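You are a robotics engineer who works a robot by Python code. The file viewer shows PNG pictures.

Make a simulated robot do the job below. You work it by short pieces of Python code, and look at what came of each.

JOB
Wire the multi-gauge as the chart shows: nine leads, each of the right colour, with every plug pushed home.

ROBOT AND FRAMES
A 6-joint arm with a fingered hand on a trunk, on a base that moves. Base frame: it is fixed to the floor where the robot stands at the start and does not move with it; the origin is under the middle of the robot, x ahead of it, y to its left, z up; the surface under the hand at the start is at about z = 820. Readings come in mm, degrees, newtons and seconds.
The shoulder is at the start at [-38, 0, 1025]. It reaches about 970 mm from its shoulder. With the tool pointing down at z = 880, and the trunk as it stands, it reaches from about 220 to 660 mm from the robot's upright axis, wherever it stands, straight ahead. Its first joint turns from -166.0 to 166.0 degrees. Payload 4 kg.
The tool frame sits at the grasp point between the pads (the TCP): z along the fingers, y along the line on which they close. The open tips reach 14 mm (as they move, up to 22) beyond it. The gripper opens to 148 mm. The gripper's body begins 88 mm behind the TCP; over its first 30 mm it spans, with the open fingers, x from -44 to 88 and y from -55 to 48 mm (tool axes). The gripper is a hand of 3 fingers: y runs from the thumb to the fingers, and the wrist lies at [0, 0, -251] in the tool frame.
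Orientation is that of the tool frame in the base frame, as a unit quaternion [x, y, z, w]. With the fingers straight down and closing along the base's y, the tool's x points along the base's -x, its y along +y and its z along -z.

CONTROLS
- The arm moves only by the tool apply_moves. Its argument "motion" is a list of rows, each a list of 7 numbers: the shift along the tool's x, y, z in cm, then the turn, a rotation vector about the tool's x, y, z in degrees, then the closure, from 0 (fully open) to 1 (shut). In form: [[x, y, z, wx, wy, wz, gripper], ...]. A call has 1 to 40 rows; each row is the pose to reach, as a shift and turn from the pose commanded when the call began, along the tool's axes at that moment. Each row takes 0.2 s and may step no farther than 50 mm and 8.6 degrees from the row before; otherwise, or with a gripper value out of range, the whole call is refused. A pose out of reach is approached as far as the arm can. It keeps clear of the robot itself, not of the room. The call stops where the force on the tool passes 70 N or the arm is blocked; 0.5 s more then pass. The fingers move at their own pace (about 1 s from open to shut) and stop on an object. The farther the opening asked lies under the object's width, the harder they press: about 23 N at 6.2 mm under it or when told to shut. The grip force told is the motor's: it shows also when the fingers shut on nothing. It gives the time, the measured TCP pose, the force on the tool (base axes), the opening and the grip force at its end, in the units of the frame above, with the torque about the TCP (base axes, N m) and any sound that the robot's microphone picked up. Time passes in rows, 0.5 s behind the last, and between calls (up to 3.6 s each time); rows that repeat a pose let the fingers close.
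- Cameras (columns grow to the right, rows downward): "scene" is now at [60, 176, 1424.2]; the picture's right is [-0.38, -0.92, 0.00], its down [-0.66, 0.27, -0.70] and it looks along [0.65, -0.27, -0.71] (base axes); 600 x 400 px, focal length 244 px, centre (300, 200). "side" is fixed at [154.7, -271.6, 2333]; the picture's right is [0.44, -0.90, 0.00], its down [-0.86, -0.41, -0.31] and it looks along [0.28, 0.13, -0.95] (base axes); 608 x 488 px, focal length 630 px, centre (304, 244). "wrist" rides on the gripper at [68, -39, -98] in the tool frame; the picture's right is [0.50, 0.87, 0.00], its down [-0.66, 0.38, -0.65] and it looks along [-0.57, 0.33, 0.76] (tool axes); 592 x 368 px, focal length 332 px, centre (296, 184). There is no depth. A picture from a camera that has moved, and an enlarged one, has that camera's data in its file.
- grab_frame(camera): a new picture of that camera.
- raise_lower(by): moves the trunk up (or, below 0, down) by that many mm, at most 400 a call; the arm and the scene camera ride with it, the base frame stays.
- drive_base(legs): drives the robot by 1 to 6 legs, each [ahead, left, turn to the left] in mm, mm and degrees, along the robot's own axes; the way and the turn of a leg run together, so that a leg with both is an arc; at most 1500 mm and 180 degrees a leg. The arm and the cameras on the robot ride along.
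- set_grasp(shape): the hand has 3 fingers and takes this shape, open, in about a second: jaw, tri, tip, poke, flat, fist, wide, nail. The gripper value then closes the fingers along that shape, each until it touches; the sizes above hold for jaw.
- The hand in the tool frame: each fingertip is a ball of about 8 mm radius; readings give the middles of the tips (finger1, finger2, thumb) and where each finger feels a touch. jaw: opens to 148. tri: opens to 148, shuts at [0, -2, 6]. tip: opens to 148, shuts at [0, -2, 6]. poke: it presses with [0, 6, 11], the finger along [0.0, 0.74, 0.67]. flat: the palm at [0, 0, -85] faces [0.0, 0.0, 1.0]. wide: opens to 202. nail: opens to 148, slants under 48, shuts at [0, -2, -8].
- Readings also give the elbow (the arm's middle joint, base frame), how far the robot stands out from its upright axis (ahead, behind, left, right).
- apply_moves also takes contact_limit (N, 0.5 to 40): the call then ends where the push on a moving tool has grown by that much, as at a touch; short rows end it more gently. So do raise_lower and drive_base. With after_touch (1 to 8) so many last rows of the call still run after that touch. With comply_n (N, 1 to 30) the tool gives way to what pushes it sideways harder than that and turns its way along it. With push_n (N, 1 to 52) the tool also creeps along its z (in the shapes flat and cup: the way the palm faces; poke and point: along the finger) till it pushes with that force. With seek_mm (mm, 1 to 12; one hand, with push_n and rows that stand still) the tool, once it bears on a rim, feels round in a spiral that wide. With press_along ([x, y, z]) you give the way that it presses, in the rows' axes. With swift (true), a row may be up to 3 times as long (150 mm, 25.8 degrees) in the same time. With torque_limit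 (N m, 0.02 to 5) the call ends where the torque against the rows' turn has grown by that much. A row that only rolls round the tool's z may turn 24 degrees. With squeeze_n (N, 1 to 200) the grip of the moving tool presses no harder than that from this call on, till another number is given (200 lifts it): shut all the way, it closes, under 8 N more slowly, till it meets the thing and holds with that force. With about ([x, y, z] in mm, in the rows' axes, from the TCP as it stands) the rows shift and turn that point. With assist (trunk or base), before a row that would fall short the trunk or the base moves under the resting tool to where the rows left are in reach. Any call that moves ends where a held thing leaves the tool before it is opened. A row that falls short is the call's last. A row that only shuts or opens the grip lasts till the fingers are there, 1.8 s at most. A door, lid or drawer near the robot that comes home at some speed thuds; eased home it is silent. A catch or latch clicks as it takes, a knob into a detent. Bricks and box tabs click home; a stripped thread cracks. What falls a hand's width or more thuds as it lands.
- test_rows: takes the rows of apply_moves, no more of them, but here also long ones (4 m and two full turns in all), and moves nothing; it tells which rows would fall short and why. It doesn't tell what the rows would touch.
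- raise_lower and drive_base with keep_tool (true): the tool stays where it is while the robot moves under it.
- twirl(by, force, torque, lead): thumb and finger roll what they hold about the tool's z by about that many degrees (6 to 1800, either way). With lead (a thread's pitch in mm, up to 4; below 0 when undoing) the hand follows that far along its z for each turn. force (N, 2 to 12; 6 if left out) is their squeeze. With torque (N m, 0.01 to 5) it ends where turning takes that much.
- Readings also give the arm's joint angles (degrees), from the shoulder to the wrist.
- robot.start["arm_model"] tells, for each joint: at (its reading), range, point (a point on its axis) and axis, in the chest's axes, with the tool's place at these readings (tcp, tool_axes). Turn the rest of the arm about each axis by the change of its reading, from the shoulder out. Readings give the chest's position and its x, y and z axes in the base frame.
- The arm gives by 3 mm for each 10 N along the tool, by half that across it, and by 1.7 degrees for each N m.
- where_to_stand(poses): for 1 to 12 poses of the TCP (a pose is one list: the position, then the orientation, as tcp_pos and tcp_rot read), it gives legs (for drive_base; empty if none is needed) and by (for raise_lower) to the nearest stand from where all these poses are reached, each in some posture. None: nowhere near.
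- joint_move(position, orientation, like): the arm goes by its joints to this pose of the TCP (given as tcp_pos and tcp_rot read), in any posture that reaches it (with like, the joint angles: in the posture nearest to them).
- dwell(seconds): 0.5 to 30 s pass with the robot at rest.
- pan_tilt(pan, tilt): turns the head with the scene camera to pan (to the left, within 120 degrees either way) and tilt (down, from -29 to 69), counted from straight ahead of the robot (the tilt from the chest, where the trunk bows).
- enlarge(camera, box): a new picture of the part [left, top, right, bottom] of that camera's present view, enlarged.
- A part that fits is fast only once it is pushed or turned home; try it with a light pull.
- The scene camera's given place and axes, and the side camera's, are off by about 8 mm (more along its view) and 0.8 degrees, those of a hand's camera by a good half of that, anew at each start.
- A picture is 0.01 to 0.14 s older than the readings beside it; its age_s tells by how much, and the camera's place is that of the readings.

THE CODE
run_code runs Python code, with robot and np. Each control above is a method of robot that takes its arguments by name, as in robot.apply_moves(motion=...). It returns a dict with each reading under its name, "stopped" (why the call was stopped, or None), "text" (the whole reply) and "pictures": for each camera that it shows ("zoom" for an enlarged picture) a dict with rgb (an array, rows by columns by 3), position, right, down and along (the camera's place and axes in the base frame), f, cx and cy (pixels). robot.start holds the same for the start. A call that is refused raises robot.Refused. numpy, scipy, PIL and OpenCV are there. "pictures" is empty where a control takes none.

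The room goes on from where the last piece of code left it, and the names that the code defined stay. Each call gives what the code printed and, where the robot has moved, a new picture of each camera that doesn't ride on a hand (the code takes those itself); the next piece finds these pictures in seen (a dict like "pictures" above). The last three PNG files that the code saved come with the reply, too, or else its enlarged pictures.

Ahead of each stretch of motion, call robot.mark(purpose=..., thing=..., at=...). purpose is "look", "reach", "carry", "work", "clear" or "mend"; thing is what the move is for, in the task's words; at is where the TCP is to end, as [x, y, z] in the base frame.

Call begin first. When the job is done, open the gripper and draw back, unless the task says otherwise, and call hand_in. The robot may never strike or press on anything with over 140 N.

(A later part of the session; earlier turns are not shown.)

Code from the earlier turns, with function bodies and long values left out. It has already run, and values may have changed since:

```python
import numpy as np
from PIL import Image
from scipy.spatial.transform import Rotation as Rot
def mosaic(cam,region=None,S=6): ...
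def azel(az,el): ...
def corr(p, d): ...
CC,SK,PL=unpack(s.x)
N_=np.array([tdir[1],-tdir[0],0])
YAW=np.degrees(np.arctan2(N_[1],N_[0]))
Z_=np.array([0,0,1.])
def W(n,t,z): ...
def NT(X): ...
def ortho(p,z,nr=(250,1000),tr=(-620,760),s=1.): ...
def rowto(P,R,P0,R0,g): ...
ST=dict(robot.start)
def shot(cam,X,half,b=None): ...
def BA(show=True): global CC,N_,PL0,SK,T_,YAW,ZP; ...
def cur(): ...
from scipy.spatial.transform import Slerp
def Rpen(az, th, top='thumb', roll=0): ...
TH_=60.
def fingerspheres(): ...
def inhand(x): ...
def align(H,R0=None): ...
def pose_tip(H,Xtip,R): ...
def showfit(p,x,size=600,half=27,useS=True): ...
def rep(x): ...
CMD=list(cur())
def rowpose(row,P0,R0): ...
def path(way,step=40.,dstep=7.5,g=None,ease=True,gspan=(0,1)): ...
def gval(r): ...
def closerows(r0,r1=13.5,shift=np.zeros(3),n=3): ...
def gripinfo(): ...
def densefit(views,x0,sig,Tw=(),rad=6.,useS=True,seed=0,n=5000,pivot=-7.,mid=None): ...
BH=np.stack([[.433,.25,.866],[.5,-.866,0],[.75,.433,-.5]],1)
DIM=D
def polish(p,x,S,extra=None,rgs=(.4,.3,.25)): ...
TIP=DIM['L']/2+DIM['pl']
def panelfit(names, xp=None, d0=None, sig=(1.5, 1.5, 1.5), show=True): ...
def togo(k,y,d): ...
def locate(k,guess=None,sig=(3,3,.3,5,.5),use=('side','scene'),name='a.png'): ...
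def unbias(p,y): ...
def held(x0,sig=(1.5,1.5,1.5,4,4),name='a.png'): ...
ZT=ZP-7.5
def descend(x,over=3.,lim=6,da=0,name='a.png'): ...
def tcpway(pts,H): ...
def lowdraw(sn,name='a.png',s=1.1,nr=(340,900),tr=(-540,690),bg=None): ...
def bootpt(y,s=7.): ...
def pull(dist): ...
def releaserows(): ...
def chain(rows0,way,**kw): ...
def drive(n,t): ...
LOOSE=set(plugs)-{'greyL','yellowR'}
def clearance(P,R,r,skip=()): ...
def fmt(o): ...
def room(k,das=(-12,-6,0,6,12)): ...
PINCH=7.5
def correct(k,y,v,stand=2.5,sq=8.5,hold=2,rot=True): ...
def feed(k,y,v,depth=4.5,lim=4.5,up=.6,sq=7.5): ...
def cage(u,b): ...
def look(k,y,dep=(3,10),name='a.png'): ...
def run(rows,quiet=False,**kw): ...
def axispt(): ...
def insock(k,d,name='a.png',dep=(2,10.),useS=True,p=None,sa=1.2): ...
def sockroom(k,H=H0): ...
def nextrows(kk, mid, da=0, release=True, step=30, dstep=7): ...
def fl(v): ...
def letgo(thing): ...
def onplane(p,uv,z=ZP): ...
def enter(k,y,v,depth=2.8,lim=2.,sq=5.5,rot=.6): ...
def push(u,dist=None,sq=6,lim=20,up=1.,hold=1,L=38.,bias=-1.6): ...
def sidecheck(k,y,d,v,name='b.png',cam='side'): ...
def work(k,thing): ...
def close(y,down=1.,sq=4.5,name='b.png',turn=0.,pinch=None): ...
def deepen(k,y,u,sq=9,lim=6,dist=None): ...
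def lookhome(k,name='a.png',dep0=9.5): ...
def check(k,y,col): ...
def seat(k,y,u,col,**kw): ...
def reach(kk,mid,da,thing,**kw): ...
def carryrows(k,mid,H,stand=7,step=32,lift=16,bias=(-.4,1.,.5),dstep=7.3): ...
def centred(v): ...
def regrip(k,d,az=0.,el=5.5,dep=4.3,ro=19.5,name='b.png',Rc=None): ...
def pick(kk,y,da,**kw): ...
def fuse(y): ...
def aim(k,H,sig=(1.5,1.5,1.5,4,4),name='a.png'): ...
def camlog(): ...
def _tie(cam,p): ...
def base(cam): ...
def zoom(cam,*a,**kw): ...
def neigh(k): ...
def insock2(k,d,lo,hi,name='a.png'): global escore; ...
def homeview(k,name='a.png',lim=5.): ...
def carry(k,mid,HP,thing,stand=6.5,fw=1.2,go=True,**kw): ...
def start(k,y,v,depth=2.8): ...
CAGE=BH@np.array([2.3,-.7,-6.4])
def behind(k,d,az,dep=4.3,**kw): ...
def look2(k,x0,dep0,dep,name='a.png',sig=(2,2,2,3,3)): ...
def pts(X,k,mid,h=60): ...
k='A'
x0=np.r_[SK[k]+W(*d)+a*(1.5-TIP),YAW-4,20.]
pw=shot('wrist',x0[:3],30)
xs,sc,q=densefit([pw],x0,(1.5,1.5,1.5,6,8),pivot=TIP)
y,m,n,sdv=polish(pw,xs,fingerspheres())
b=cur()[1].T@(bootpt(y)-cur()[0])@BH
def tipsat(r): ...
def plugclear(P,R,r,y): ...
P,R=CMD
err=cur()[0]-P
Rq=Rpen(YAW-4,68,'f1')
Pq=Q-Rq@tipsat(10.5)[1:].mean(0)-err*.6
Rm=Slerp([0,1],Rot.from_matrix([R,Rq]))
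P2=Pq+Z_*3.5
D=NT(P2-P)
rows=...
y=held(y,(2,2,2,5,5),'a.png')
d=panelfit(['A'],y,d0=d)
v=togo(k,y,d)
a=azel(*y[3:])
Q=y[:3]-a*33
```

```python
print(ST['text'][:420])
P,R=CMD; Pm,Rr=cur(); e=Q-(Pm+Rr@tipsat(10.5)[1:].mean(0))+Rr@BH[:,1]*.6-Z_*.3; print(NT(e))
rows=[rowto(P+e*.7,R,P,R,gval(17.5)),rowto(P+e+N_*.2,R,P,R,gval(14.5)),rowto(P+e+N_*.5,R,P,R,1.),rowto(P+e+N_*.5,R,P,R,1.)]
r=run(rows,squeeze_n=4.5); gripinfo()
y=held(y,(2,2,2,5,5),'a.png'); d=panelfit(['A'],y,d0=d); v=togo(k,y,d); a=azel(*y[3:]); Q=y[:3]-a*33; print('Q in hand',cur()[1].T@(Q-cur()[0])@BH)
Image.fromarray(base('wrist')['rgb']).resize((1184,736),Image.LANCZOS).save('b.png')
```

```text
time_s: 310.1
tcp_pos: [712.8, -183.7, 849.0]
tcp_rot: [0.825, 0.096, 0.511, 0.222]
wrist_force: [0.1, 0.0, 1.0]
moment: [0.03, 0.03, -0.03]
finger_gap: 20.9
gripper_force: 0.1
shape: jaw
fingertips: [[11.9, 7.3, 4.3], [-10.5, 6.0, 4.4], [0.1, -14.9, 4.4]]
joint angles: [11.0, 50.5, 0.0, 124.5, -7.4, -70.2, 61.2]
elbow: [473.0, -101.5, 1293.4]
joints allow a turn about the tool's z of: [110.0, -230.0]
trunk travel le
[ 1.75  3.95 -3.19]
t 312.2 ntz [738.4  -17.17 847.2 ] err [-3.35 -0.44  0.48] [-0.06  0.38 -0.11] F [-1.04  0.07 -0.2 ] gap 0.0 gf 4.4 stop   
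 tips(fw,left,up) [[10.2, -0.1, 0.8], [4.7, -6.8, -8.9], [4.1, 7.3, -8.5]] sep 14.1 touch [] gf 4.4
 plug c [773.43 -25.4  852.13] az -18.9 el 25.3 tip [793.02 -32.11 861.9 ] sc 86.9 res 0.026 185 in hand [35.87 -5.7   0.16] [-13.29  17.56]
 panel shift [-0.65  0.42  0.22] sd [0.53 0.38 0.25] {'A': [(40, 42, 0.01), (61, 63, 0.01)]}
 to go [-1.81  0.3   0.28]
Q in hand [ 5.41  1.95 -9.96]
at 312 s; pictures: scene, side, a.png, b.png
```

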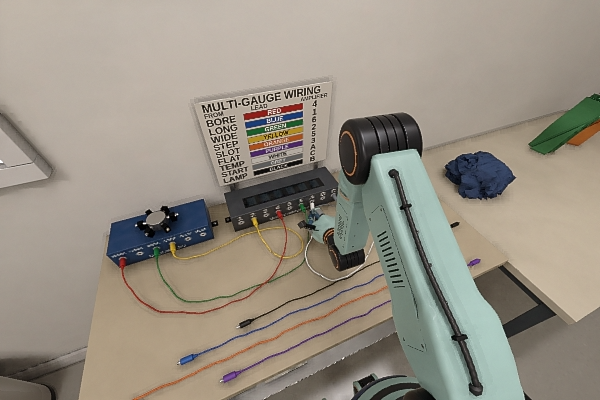

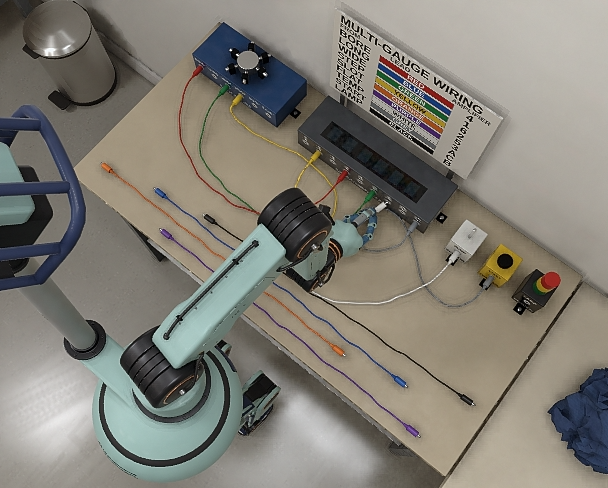

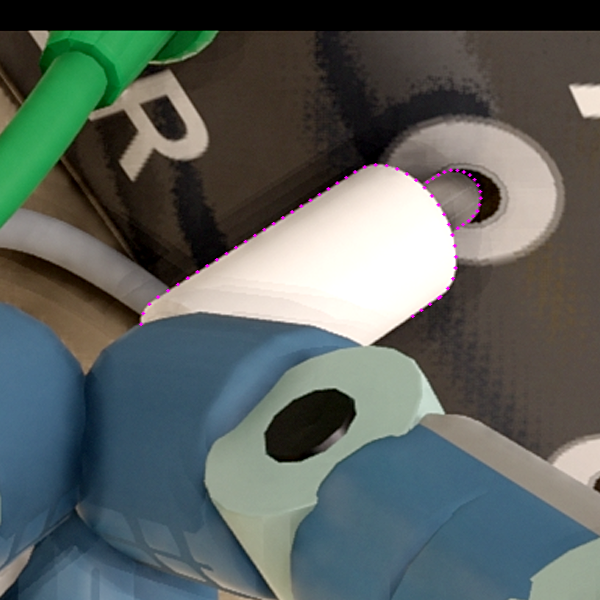

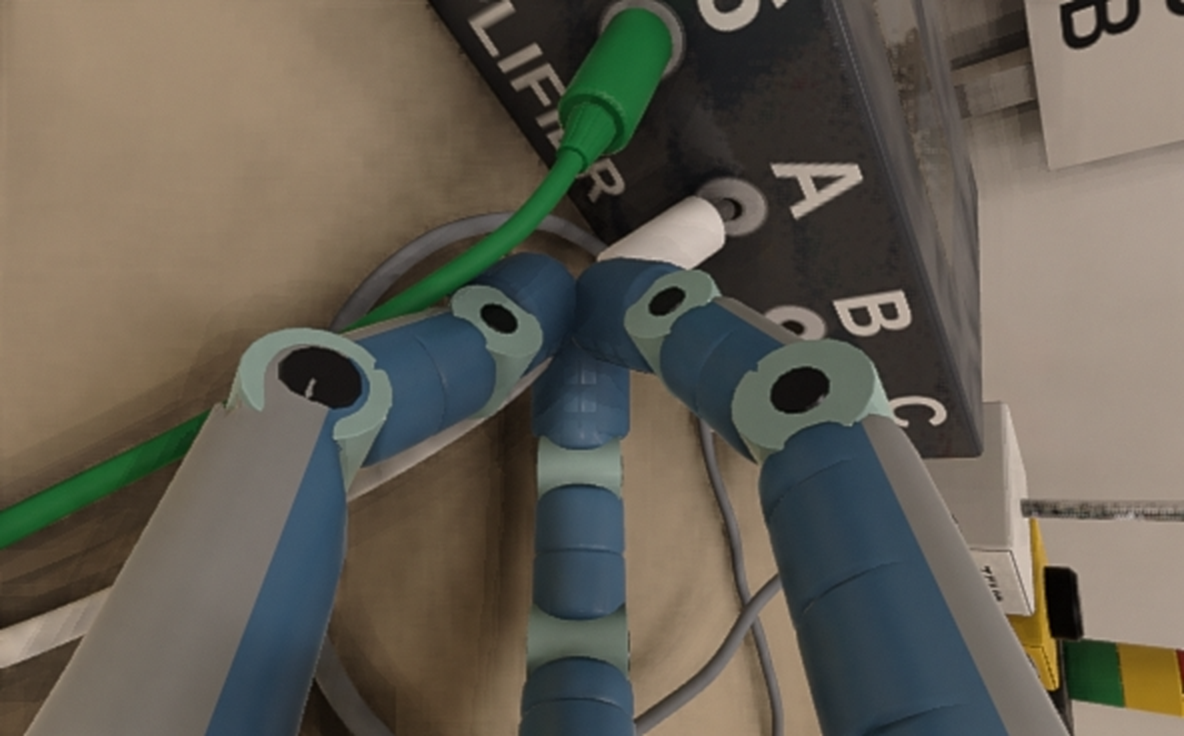

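```python
def swing(y,d,az,el,th,yaw,adv,n=3,**kw):
    P,R=CMD; Pm,Rr=cur(); m=np.array(ST['fingertips'])[1:].mean(0); tip=y[:3]+azel(*y[3:])*TIP; L=(tip-(Pm+Rr@m))@azel(*y[3:]); Q0=tip-azel(*y[3:])*L
    sl=Slerp([0,1],Rot.from_matrix([R,Rpen(YAW+yaw,th,'f1')])); rows=[]
    for f in np.linspace(0,1,n+1)[1:]:
        aa=azel(y[3]+(YAW+az-y[3])*f,y[4]+(el-y[4])*f); Rn=sl(f).as_matrix(); dQ=tip-aa*(L-adv*f)-Q0
        rows.append(rowto(P+R@m+dQ-Rn@m,Rn,P,R,1.))
    print(' L',round(L,1),'move',NT(rowpose(rows[-1],P,R)[0]-P)); r=run(rows,**kw); gripinfo()
    a1=azel(YAW+az,el); y=held(np.r_[tip-a1*TIP,YAW+az,el],(1.5,1.5,1.5,6,7),'a.png'); d=panelfit(['A'],y,d0=d); v=togo(k,y,d); print(centred(v),'Q in hand',cur()[1].T@(y[:3]-azel(*y[3:])*33-cur()[0])@BH); return y,d,v
y,d,v=swing(y,d,-14,18,66,-3.5,.3)
Image.fromarray(base('wrist')['rgb']).resize((1184,736),Image.LANCZOS).save('b.png')
```

```text
L 56.1 move [-3.22 -3.68  6.88]
t 313.4 ntz [735.42 -21.23 852.  ] err [-3.11 -0.82 -1.61] [0.2  0.07 0.13] F [-3.65 -0.63 -0.5 ] gap 0.0 gf 4.5 stop   
 tips(fw,left,up) [[9.5, -0.7, 2.4], [5.3, -7.7, -7.8], [4.8, 5.5, -7.3]] sep 13.2 touch [] gf 4.5
 plug c [772.14 -28.51 854.23] az -11.6 el 16.6 tip [793.64 -32.91 860.78] sc 94.9 res 0.014 197 in hand [37.12 -5.11 -1.59] [-7.76 10.74]
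 panel shift [-0.88 -0.17 -0.73] sd [0.6  0.39 0.32] {'A': [(34, 36, 0.01), (58, 62, 0.01)]}
 to go [-2.66  0.51  0.44]
(np.float64(1.8544442076286192), 0.02589920278417686, -1.047059022323518) Q in hand [ 5.01 -0.63 -7.78]
at 313 s; pictures: scene, side, a.png, b.png
```

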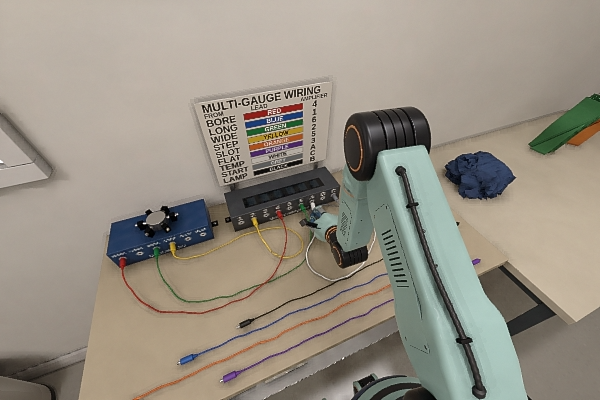

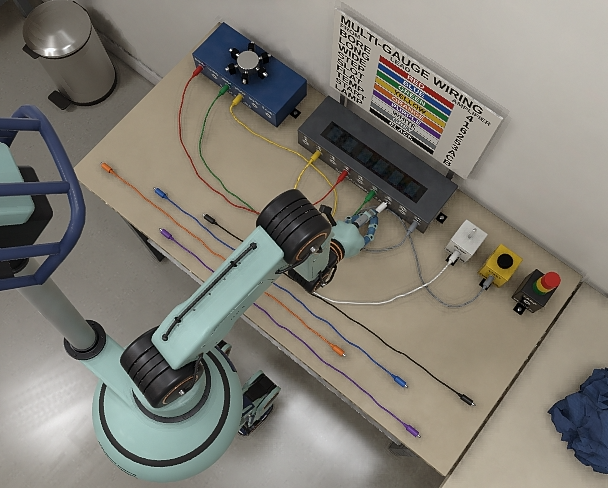

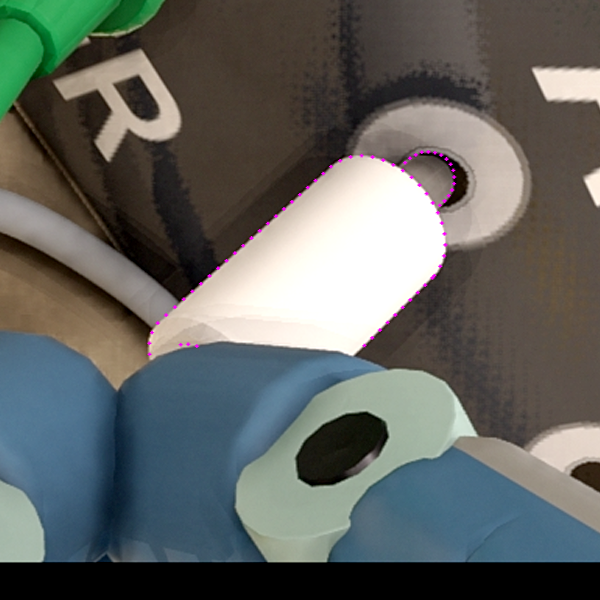

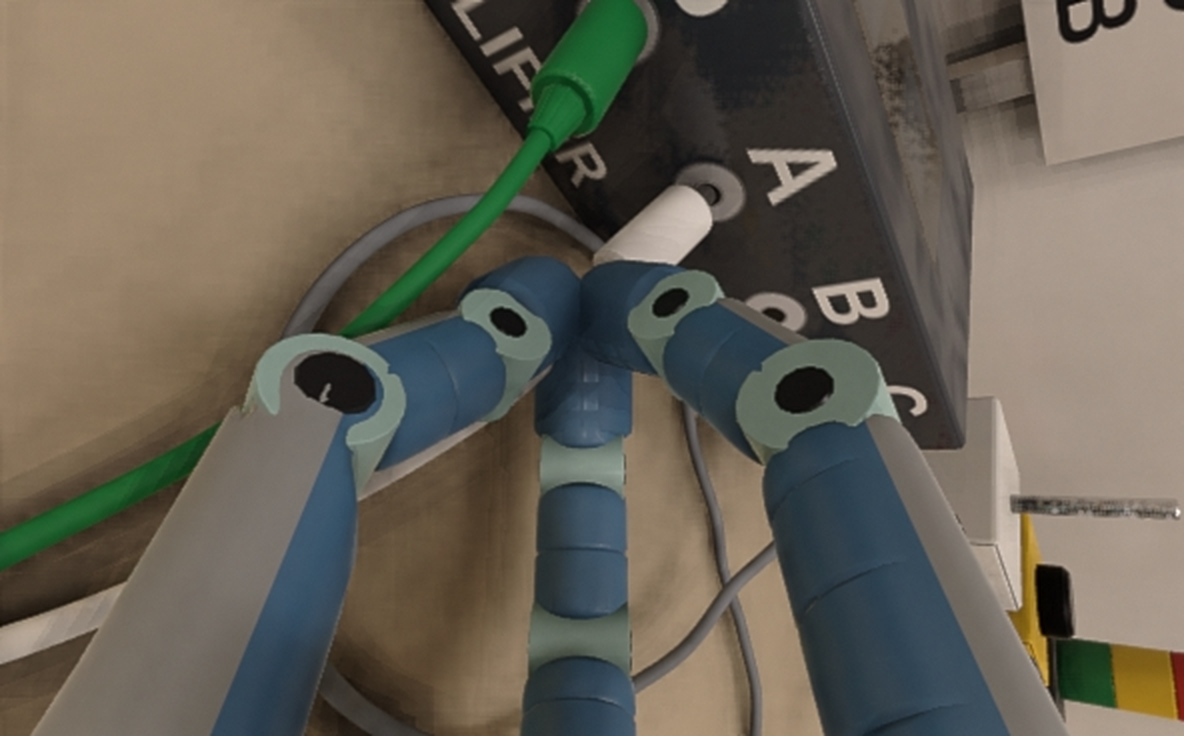

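```python
y,d,v=swing(y,d,-1,3,61,-1,2.6,n=5,contact_limit=5)
y,u=insock(k,d,'b.png',dep=(1.5,6))
```

```text
L 55.7 move [ -0.17 -10.04  13.66]
t 314.9 ntz [734.53 -31.28 867.4 ] err [-3.84 -0.83  0.13] [ 0.17 -0.25 -0.05] F [-4.54  1.02  0.9 ] gap 0.0 gf 4.0 stop   
 tips(fw,left,up) [[8.8, -0.9, 2.4], [5.3, -7.7, -7.8], [4.8, 5.5, -7.3]] sep 13.2 touch [] gf 4.0
 plug c [772.72 -33.39 862.49] az -0.3 el -3.1 tip [795.59 -33.49 861.27] sc 89.9 res 0.03 205 in hand [38.11 -1.42 -5.74] [ 0.79 -4.32]
 panel shift [-0.34 -0.12  0.78] sd [0.56 0.3  0.39] {'A': [(16, 17, 0.01), (58, 60, 0.01)]}
 to go [-4.07  1.13  1.46]
(np.float64(2.0294589800886396), 0.030343117493386987, -2.751523982727885) Q in hand [ 5.21 -1.88 -3.25]
 in socket A: depth 3.0 az 2.3 el -0.5 (touch [0. 2.]) off [ 0.01 -0.01] score 83/104 in hand [37.01 -1.21 -5.33]
at 315 s; pictures: scene, side, a.png, b.png
```

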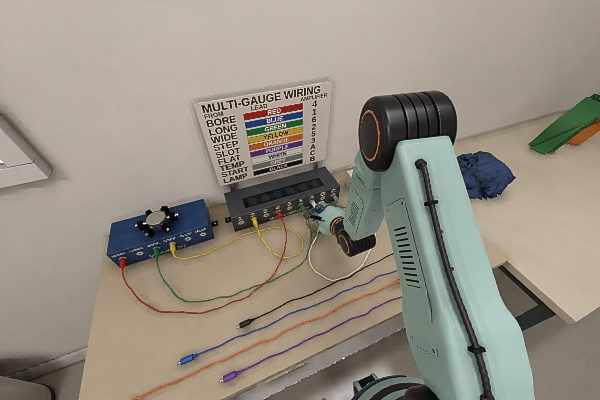

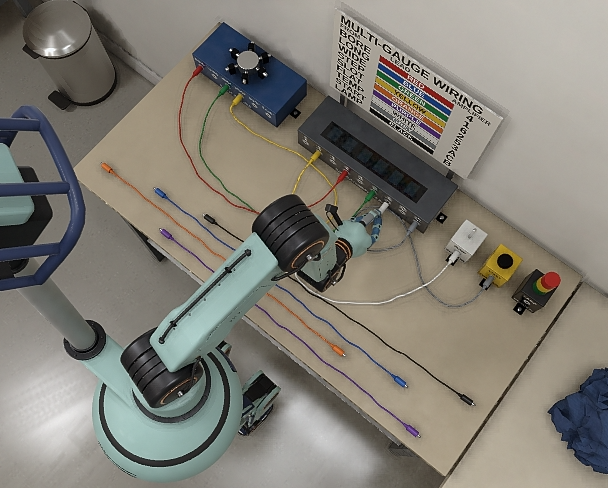

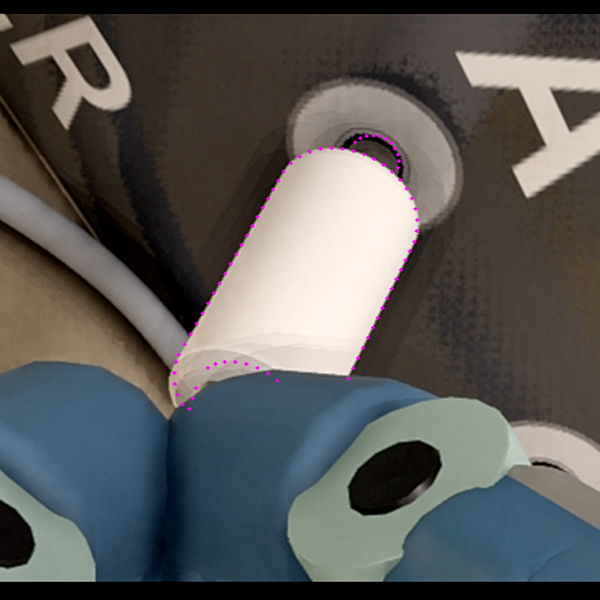

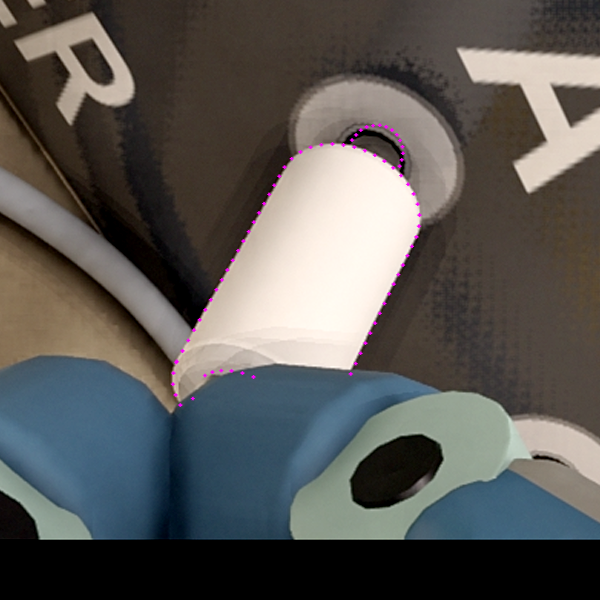

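```python
P,R=CMD; Rc=Rpen(YAW,TH_,'f1'); a=azel(YAW-3,7.); B=SK[k]+W(*d)+a*(3.5-43.4); Pt=P-N_*1.3+(B-Rc@CAGE-cur()[0]); D=Pt-P; print(NT(D))
rows=[rowto(P+N_*1.,R,P,R,1.),rowto(P+N_*2.,R,P,R,1.),rowto(P+N_*2.,R,P,R,1.),rowto(P+N_*2.,R,P,R,gval(17.5)),rowto(P+D*[1,1,1]*.55,Rc,P,R,gval(17.5)),rowto(Pt,Rc,P,R,gval(17.5))]
r=run(rows); y,u,d,b=look2(k,np.r_[B+a*20.5,YAW-3,7.],3.5,(1,6),'b.png',sig=(2,2,2,5,5))
if u[0]>2.3 and np.abs(b-[2.3,-.7,-6.4]).max()<5: cage(u,b); y,u,d,b=look2(k,y,u[0]-.3,(1.5,u[0]+.8),sig=(2,2,2,5,5))
```

```text
[13.85  1.7  -3.13]
t 317.0 ntz [748.17 -28.59 864.6 ] err [-4.04  0.17  0.46] [ 0.1  -0.1  -0.25] F [-0.39 -0.09  0.  ] gap 19.7 gf 0.1 stop   
 plug c [770.95 -31.97 862.82] az 0.8 el 0.6 tip [793.85 -31.65 863.06] sc 90.1 res 0.025 235 in hand [22.79 -3.29 -1.81] [1.06 0.51]
 panel shift [-1.23  0.24  0.62] sd [0.69 0.41 0.55] {'A': [(7, 7, 0.01), (49, 50, 0.01)], 'B': [(0, 0, None), (0, 0, None)]}
 in socket A: depth 3.9 az 1.6 el 1.5 (touch [0. 2.]) off [-0.04 -0.04] score 88/132 in hand [23.49 -3.88 -2.61]
 boot in hand [ 3.01 -4.54 -3.12]
t 318.7 ntz [751.14 -30.37 866.6 ] err [-3.28  1.12 -1.13] [ 0.08  0.05 -0.28] F [-1.78  0.62  0.5 ] gap 7.5 gf 5.0 stop   
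 tips(fw,left,up) [[7.4, 0.2, 4.8], [0.9, -9.8, -8.0], [1.4, 8.8, -6.5]] sep 18.6 touch [[10.3, -0.1, -2.0], [2.6, -3.2, -9.3], [3.3, 3.8, -7.7]] gf 5.0
 plug c [773.69 -30.43 860.61] az -3.2 el -3.9 tip [796.5  -31.71 859.04] sc 68.2 res 0.062 148 in hand [22.55  0.05 -5.97] [-2.93 -3.87]
 panel shift [-0.02  2.45 -0.28] sd [0.47 0.28 0.39] {'A': [(31, 32, 0.01), (59, 62, 0.01)], 'B': [(0, 0, None), (0, 0, None)]}
 in socket A: depth 3.8 az 1.2 el 3.3 (touch [0.5 5.5]) off [-0.24 -0.04] score 59/77 in hand [21.69  0.06 -6.04]
 boot in hand [ 1.23 -0.47 -7.23]
at 319 s; pictures: scene, side, b.png, a.png
```

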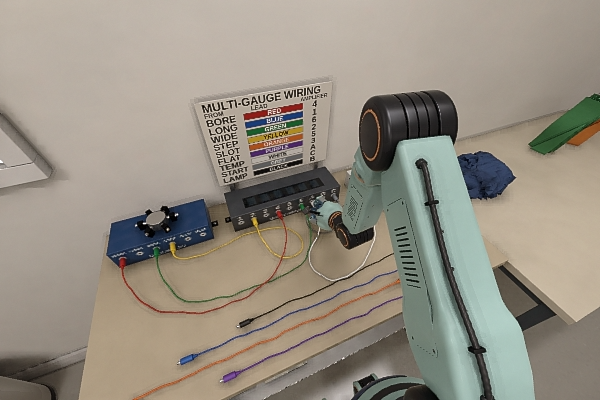

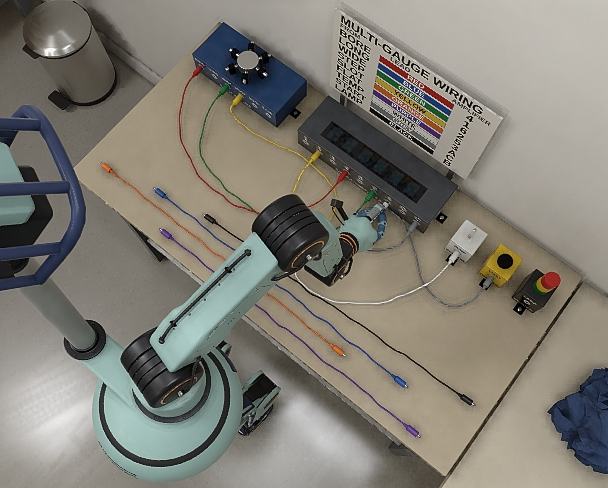

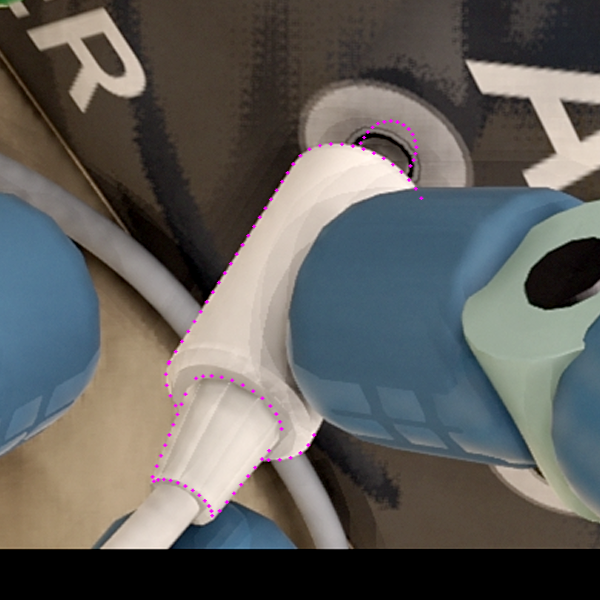

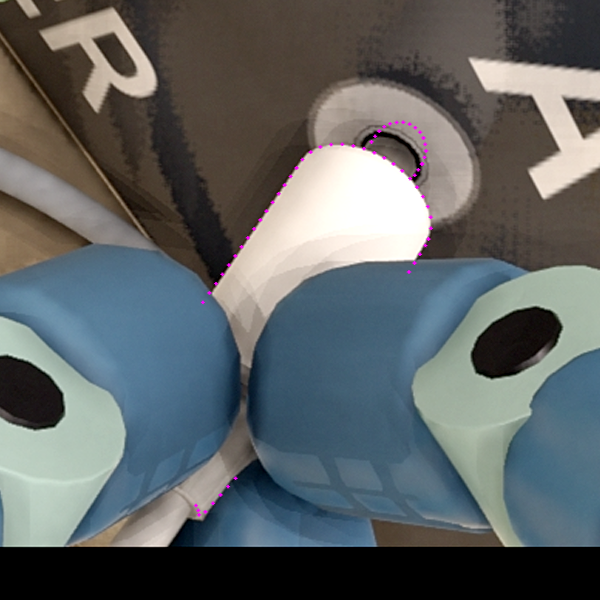

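```python
work(k,'white lead, push plug into socket A'); y,u,d=seat(k,y,u,'white',bias=-.3,up=.8)
```

```text
t 320.6 ntz [759.43 -31.67 869.2 ] err [-8.35 -0.65 -0.85] [ 0.14  0.37 -0.14] F [-13.25  -0.35   0.7 ] gap 7.4 gf 5.2 stop   snap
 tips(fw,left,up) [[6.6, 0.0, 3.4], [1.3, -9.4, -7.4], [1.4, 8.8, -6.5]] sep 18.2 touch [[8.1, -0.7, -3.7], [4.7, -5.5, -9.2], [6.6, 4.7, -7.5]] gf 5.2
 dist 13.4 heard snap
 plug c [779.81 -33.09 860.14] az -3.5 el -1.6 tip [802.66 -34.47 859.51] sc 48.3 res 0.059 144 in hand [20.44 -1.4  -8.93] [-3.33 -1.2 ]
 panel shift [-0.52 -0.15 -0.06] sd [0.63 0.4  0.57] {'A': [(0, 0, None), (39, 43, 0.01)], 'B': [(0, 0, None), (0, 0, None)]}
 in socket A: depth 9.7 az -1.3 el 2.2 (touch [-0.7  2.4]) off [-0.11 -0.04] score 48/70 in hand [18.72 -0.48 -7.72]
t 322.1 ntz [756.64 -30.66 868.  ] err [-1.12  0.35 -0.85] [ 0.08 -0.05  0.  ] F [ 1.52 -0.37  2.7 ] gap 6.3 gf 5.5 stop   
 pull mean F [ 1.2  -0.41  1.8 ]
 plug c [779.81 -32.34 859.75] az -1.7 el 0.2 tip [802.7  -33.01 859.85] sc 52.8 res 0.029 146 in hand [23.16 -1.69 -8.26] [-1.67  0.19]
 panel shift [-0.13  0.67 -0.38] sd [0.56 0.36 0.48] {'A': [(0, 0, None), (45, 47, 0.0)], 'B': [(0, 0, None), (0, 0, None)]}
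 in socket A: depth 9.2 az -2.3 el 0.9 (touch [0.3 1.2]) off [-0.13 -0.11] score 50/70 in hand [21.39 -0.51 -6.77]
{'C': 'grey', '2': 'yellow', 'STEP': 'yellow', 'WIDE': 'green', 'BORE': 'red', '4': 'red', '6': 'green', 'START': 'grey', 'TEMP': 'white', 'A': 'white'}
at 322 s; pictures: scene, side, a.png, b.png
```

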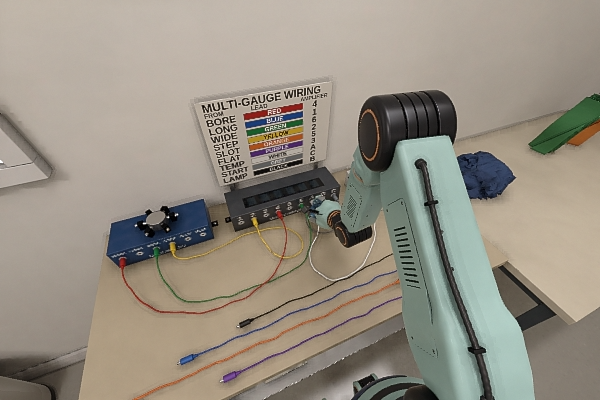

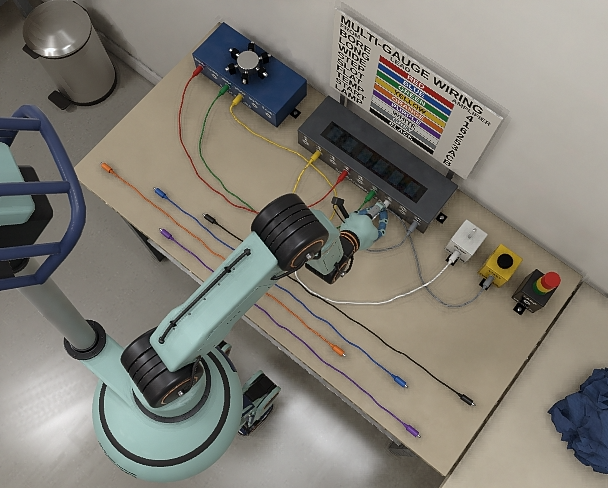

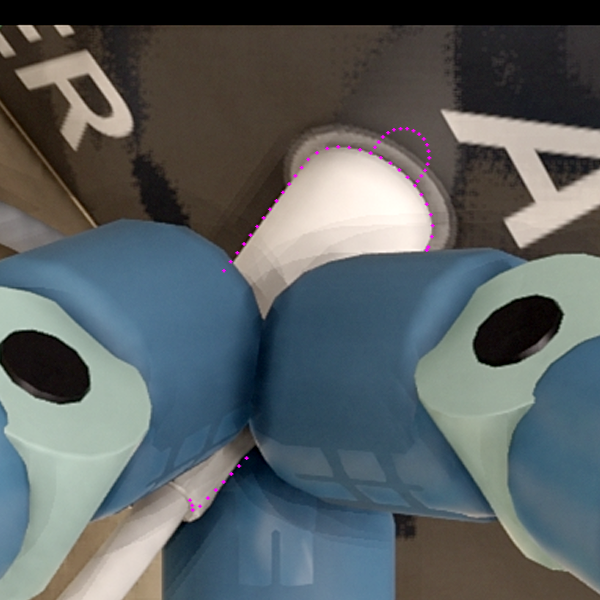

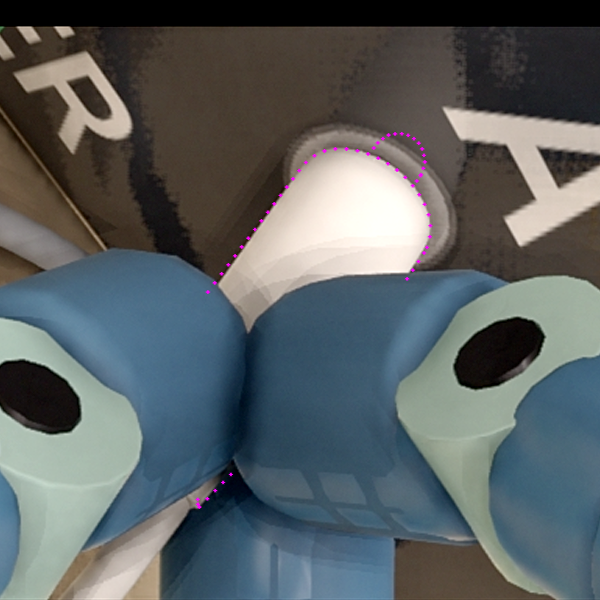

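```python
CMD[0]=CMD[0]-N_*2.8
letgo('white lead, plug in socket A')
BG=ortho(corr(mosaic('side',S=2),CC['side']),ZP-4,nr=(340,900),tr=(-540,690),s=1.1); Image.fromarray(BG).save('a.png')
Image.fromarray(shot('side',W(500,-90,ZT),110)['rgb']).save('b.png'); Image.fromarray(shot('scene',W(500,-60,ZT),110)['rgb']).save('c.png')
```

```text
t 323.3 ntz [747.61 -31.07 895.3 ] err [ 0.64 -0.06  0.45] [ 0.15 -0.   -0.11] F [ 0.29  0.07 -0.3 ] gap 26.7 gf 0.1 stop
at 323 s; pictures: scene, side, a.png, b.png, c.png
```

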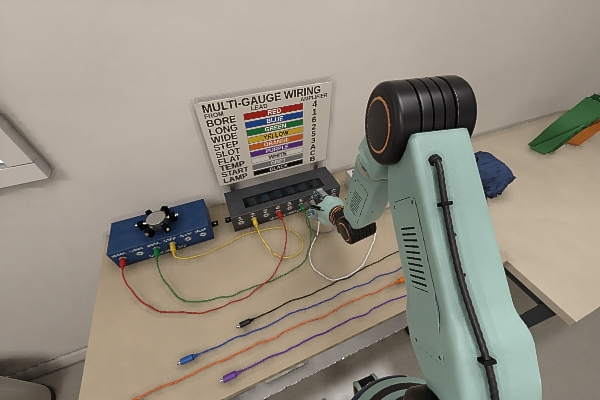

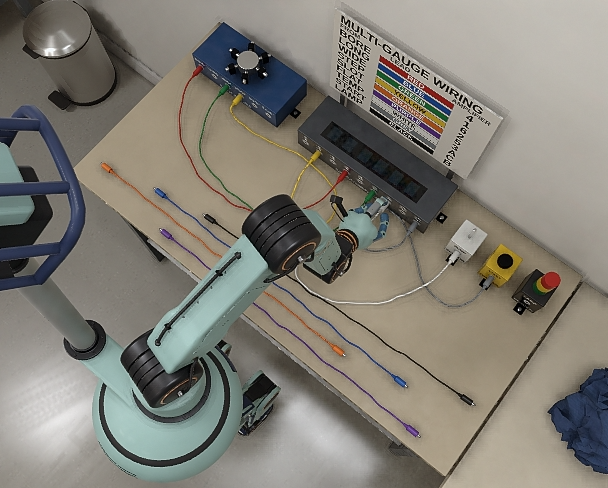

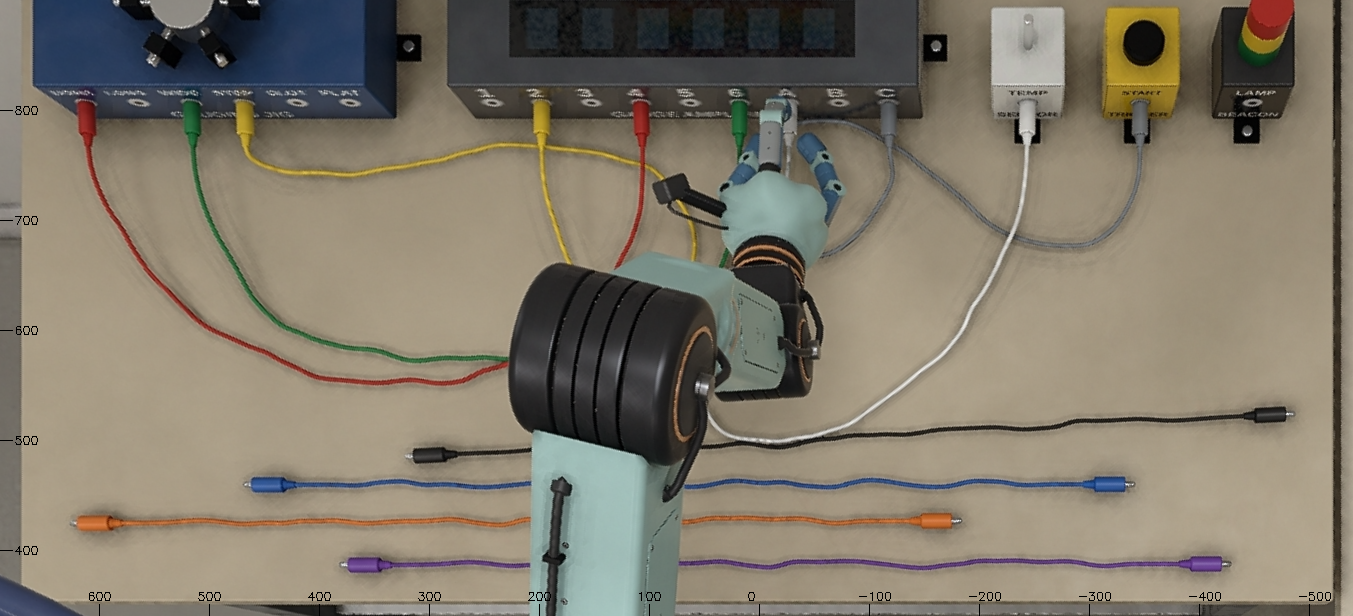

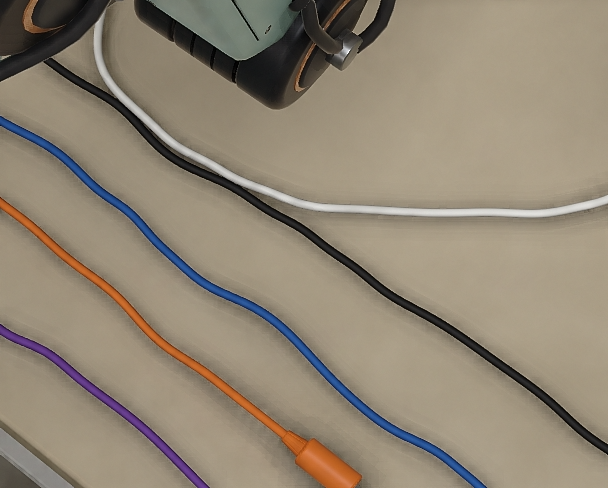

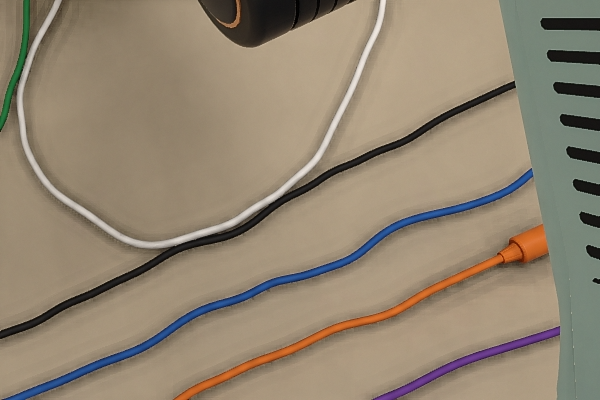

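```python
def close(y,down=1.,sq=4.8,name='b.png',turn=0.,pinch=None,ease=1.7):
    P,R=cur(); H=inhand(y); h=(H[0]-H[1]*(DIM['L']/2-(pinch or PINCH)))@BH; t=np.array(ST['fingertips'])@BH; a=R@BH[:,0]; e1=R@BH[:,1]
    lat=h[1]-(t[1,1]+t[2,1])/2; fw=h[0]-(t[1,0]+t[2,0])/2+.8; print(' above axis',(t[1:,2]-h[2]).round(1),'shift',round(lat,1),round(fw,1))
    r0=float(np.mean([np.hypot(*v[:2]) for v in ST['fingertips'][1:]]))
    rows=closerows(r0,shift=e1*np.clip(lat,-3,3)+a*np.clip(fw,-4,4)-Z_*down)
    for i,row in enumerate(rows): row[3:6]=fl(CMD[1].T@Z_*turn*min(1,(i+1)/2))
    last=np.array(rows[-1])
    for f in(.55,1): q=last.copy(); q[:3]+=CMD[1].T@Z_*ease*f/10; rows.append(fl(q))
    r=run(rows,squeeze_n=sq); gripinfo()
    return held(y.copy(),sig=(1.5,1.5,1.5,7,3),name=name)
def carryrows(k,mid,H,stand=7,step=32,lift=16,bias=(-.4,1.,.5),dstep=7.3):
    P,R=CMD; Rf=align(H); Pf,_=pose_tip(H,SK[k]-N_*stand+W(*bias),Rf); yaw=np.degrees(H[1]@BH[:,1])
    way=[(P+Z_*lift,R)]+tcpway([(n,t,h,az-yaw) for n,t,h,az in mid],H)+[(Pf+W(-10,0,7),Rf),(Pf,Rf)]
    return [rowto(P+Z_*3,R,P,R,1.)]+path(way,step=step,dstep=dstep)
kk='blackR'; locate(kk,sig=(5,5,.3,6,.5),use=('side',),name='c.png'); da=-5; room(kk,(da,))
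y=reach(kk,[(705,-100,100,-14),(600,-300,105,-56),(535,-405,75,-86)],da,'black lead, right plug',step=42,dstep=7.5)
```

```text
side blackR c [ 522.47 -463.77  828.7 ] az -87.2 el 0.2 tip [ 523.57 -486.65  828.78] 0.69
-5 {'table': (-1.8, 21)} {'table': (-3.1, 27)}
16 rows; clearance {'table': (14.7, 21, 15)} | every row is in reach
t 326.9 ntz [ 525.02 -439.41  857.8 ] err [ 1.95 -1.03 -0.26] [-0.03  0.05 -0.24] F [0.44 1.23 0.6 ] gap 26.7 gf 0.0 stop   
 table blackR c [ 522.12 -465.7   826.78] az -86.5 el 0.8 tip [ 523.5  -488.56  827.11] moved [-0.35 -1.93 -1.91] 0.7 sc 109.8 res 0.041 250
at 327 s; pictures: scene, side, c.png, a.png
```

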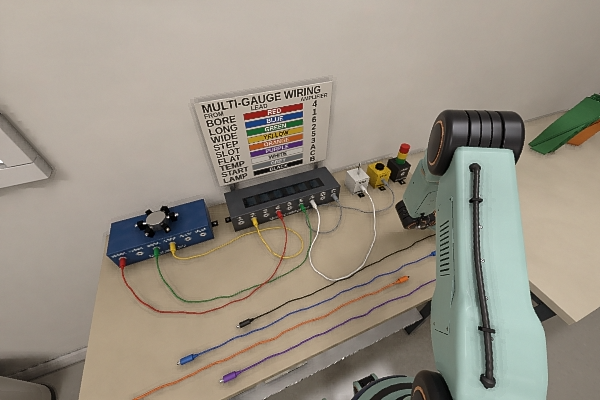

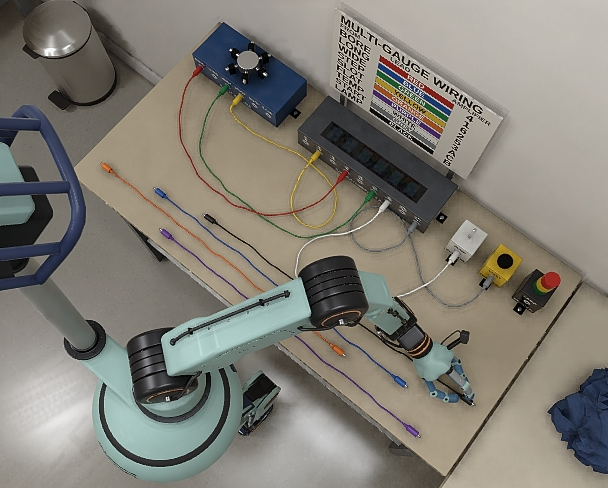

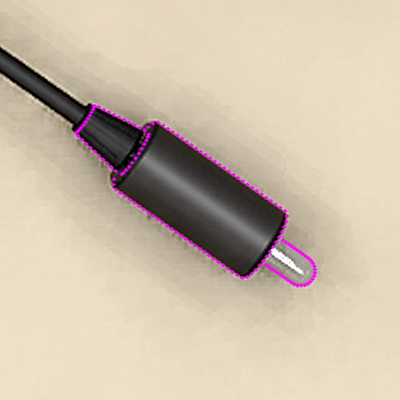

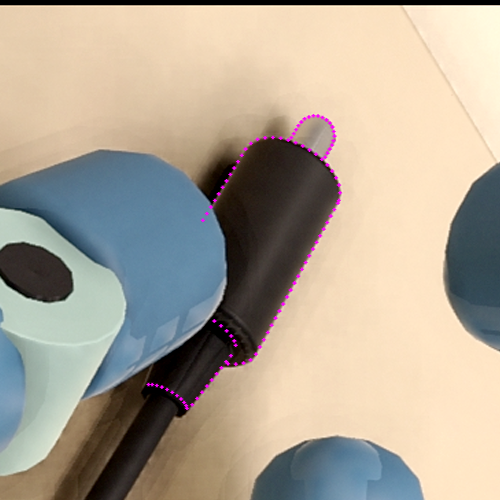

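```python
def pick(kk,y,da,**kw):
    y=descend(y,da=da); y=close(y,down=1.,sq=4.8,**kw); LOOSE.discard(kk); return inhand(y)
HP=pick(kk,y,da); k='LAMP'; mid=[(530,-484,42,-83),(585,-482,62,-58),(680,-458,70,-24),(742,-444,58,-2)]
rows,H,_=carry(k,mid,HP,'',go=False,bias=(-2,-.8,0))
```

```text
t 329.1 ntz [ 521.61 -459.56  840.5 ] err [ 1.69 -0.31  0.  ] [ 0.14  0.02 -0.09] F [ 0.09 -0.39  1.6 ] gap 28.0 gf 0.0 stop stopped in row 7: the force on the tool changed by as much as was aske  
 tips(fw,left,up) [[16.0, -0.1, 16.9], [0.4, -18.8, -11.8], [-0.9, 18.4, -10.9]] sep 37.3 touch [None, [-17.2, -32.3, -20.4], [4.0, 17.0, -20.5]] gf 0.0
 at table c [ 522.77 -465.09  827.38] az -86.0 el 1.2 tip [ 524.37 -487.93  827.86] sc 110.1 0.047 286 in hand [  5.52   1.32 -13.1 ] [5.61 1.33]
 above axis [1.4 2.4] shift 0.9 0.6
t 330.8 ntz [ 520.95 -457.56  837.3 ] err [ 0.07  0.37 -0.6 ] [ 0.14  0.02 -0.09] F [0.22 1.28 1.6 ] gap 20.8 gf 2.9 stop   
 tips(fw,left,up) [[9.9, 0.2, 9.7], [-0.4, -13.1, -7.9], [0.0, 13.6, -9.9]] sep 26.7 touch [None, [-0.1, -7.4, -9.8], [2.7, 9.3, -14.7]] gf 2.9
 plug c [ 520.29 -464.86  826.94] az -85.1 el 1.6 tip [ 522.24 -487.67  827.57] sc 87.3 res 0.068 245 in hand [  7.34  -0.44 -10.34] [6.49 1.72]
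17 rows; clearance {'table': (0.5, 27, 0)} | every row is in reach
not run
at 331 s; pictures: scene, side, a.png, b.png
```

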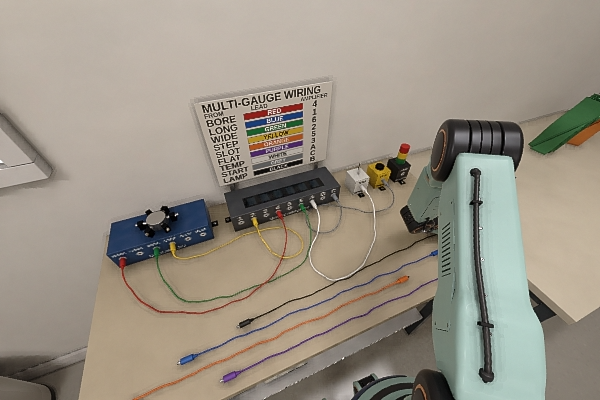

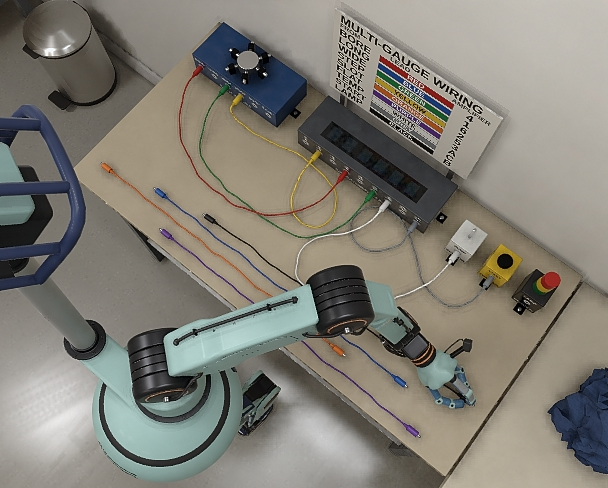

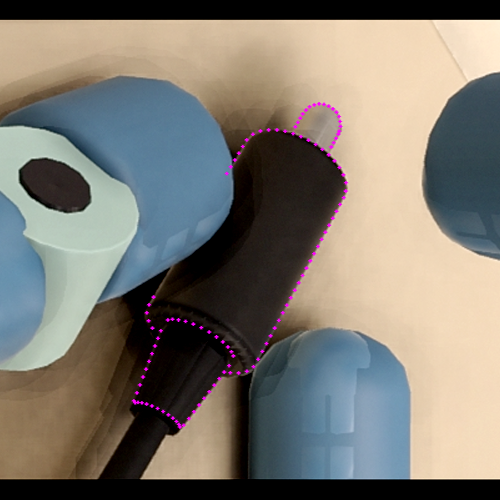

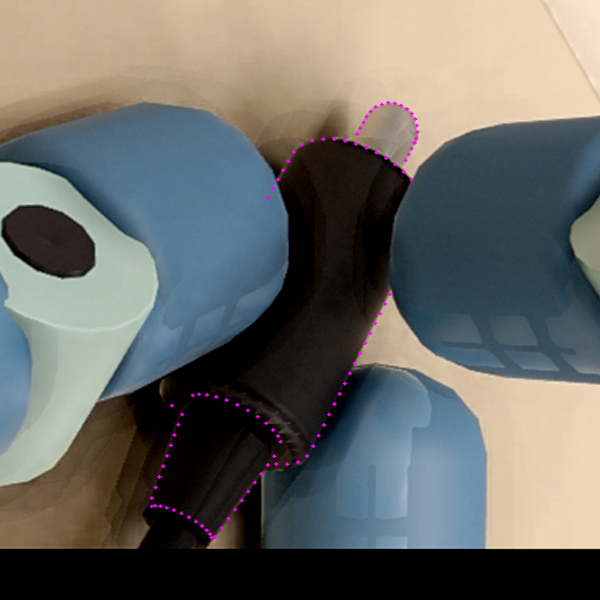

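```python
def carryrows(k,mid,H,stand=7,step=32,lift=16,bias=(-.4,1.,.5),dstep=7.3):
    P,R=CMD; Rf=align(H); Pf,_=pose_tip(H,SK[k]-N_*stand+W(*bias),Rf); yaw=np.degrees(H[1]@BH[:,1])
    way=[(P+Z_*lift,R)]+tcpway([(n,t,h,az-yaw) for n,t,h,az in mid],H)+[(Pf+W(-10,0,7),Rf),(Pf,Rf)]
    return [rowto(P+Z_*1.2,R,P,R,1.),rowto(P+Z_*4,R,P,R,1.)]+path(way,step=step,dstep=dstep)
y,d,v=carry(k,mid,HP,'black lead, right plug to LAMP',bias=(-2,-.8,0))
```

```text
18 rows; clearance {'table': (-1.3, 27, 0)} | every row is in reach
t 334.9 ntz [ 754.57 -442.27  871.3 ] err [ 1.79 -0.51 -1.2 ] [ 0.18 -0.22 -0.14] F [-0.04  0.2  -0.5 ] gap 14.4 gf 3.4 stop   
 tips(fw,left,up) [[8.9, 0.4, 7.2], [1.0, -13.5, -7.6], [1.6, 13.3, -9.8]] sep 26.9 touch [None, [0.7, -6.5, -9.1], [0.3, 6.7, -10.8]] gf 3.4
 plug c [ 761.95 -443.89  860.33] az -5.7 el 0.4 tip [ 784.73 -446.18  860.51] sc 80.4 res 0.058 207 in hand [  8.18  -0.85 -10.47] [0.26 4.08]
 panel shift [ 1.56 -1.71  0.03] sd [0.28 0.24 0.32] {'LAMP': [(83, 90, 0.04), (90, 90, -0.02)]}
 fingers say [-0.   0.5] shift along sight -0.2
 to go [8.78 1.33 1.33]
 side: sock 0.94 plug 58.4 221 v [9.87 3.49 1.48] joint [8.33 2.28 2.2 ] misfit [1.16 1.35 0.26]
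at 335 s; pictures: scene, side, a.png, b.png
```

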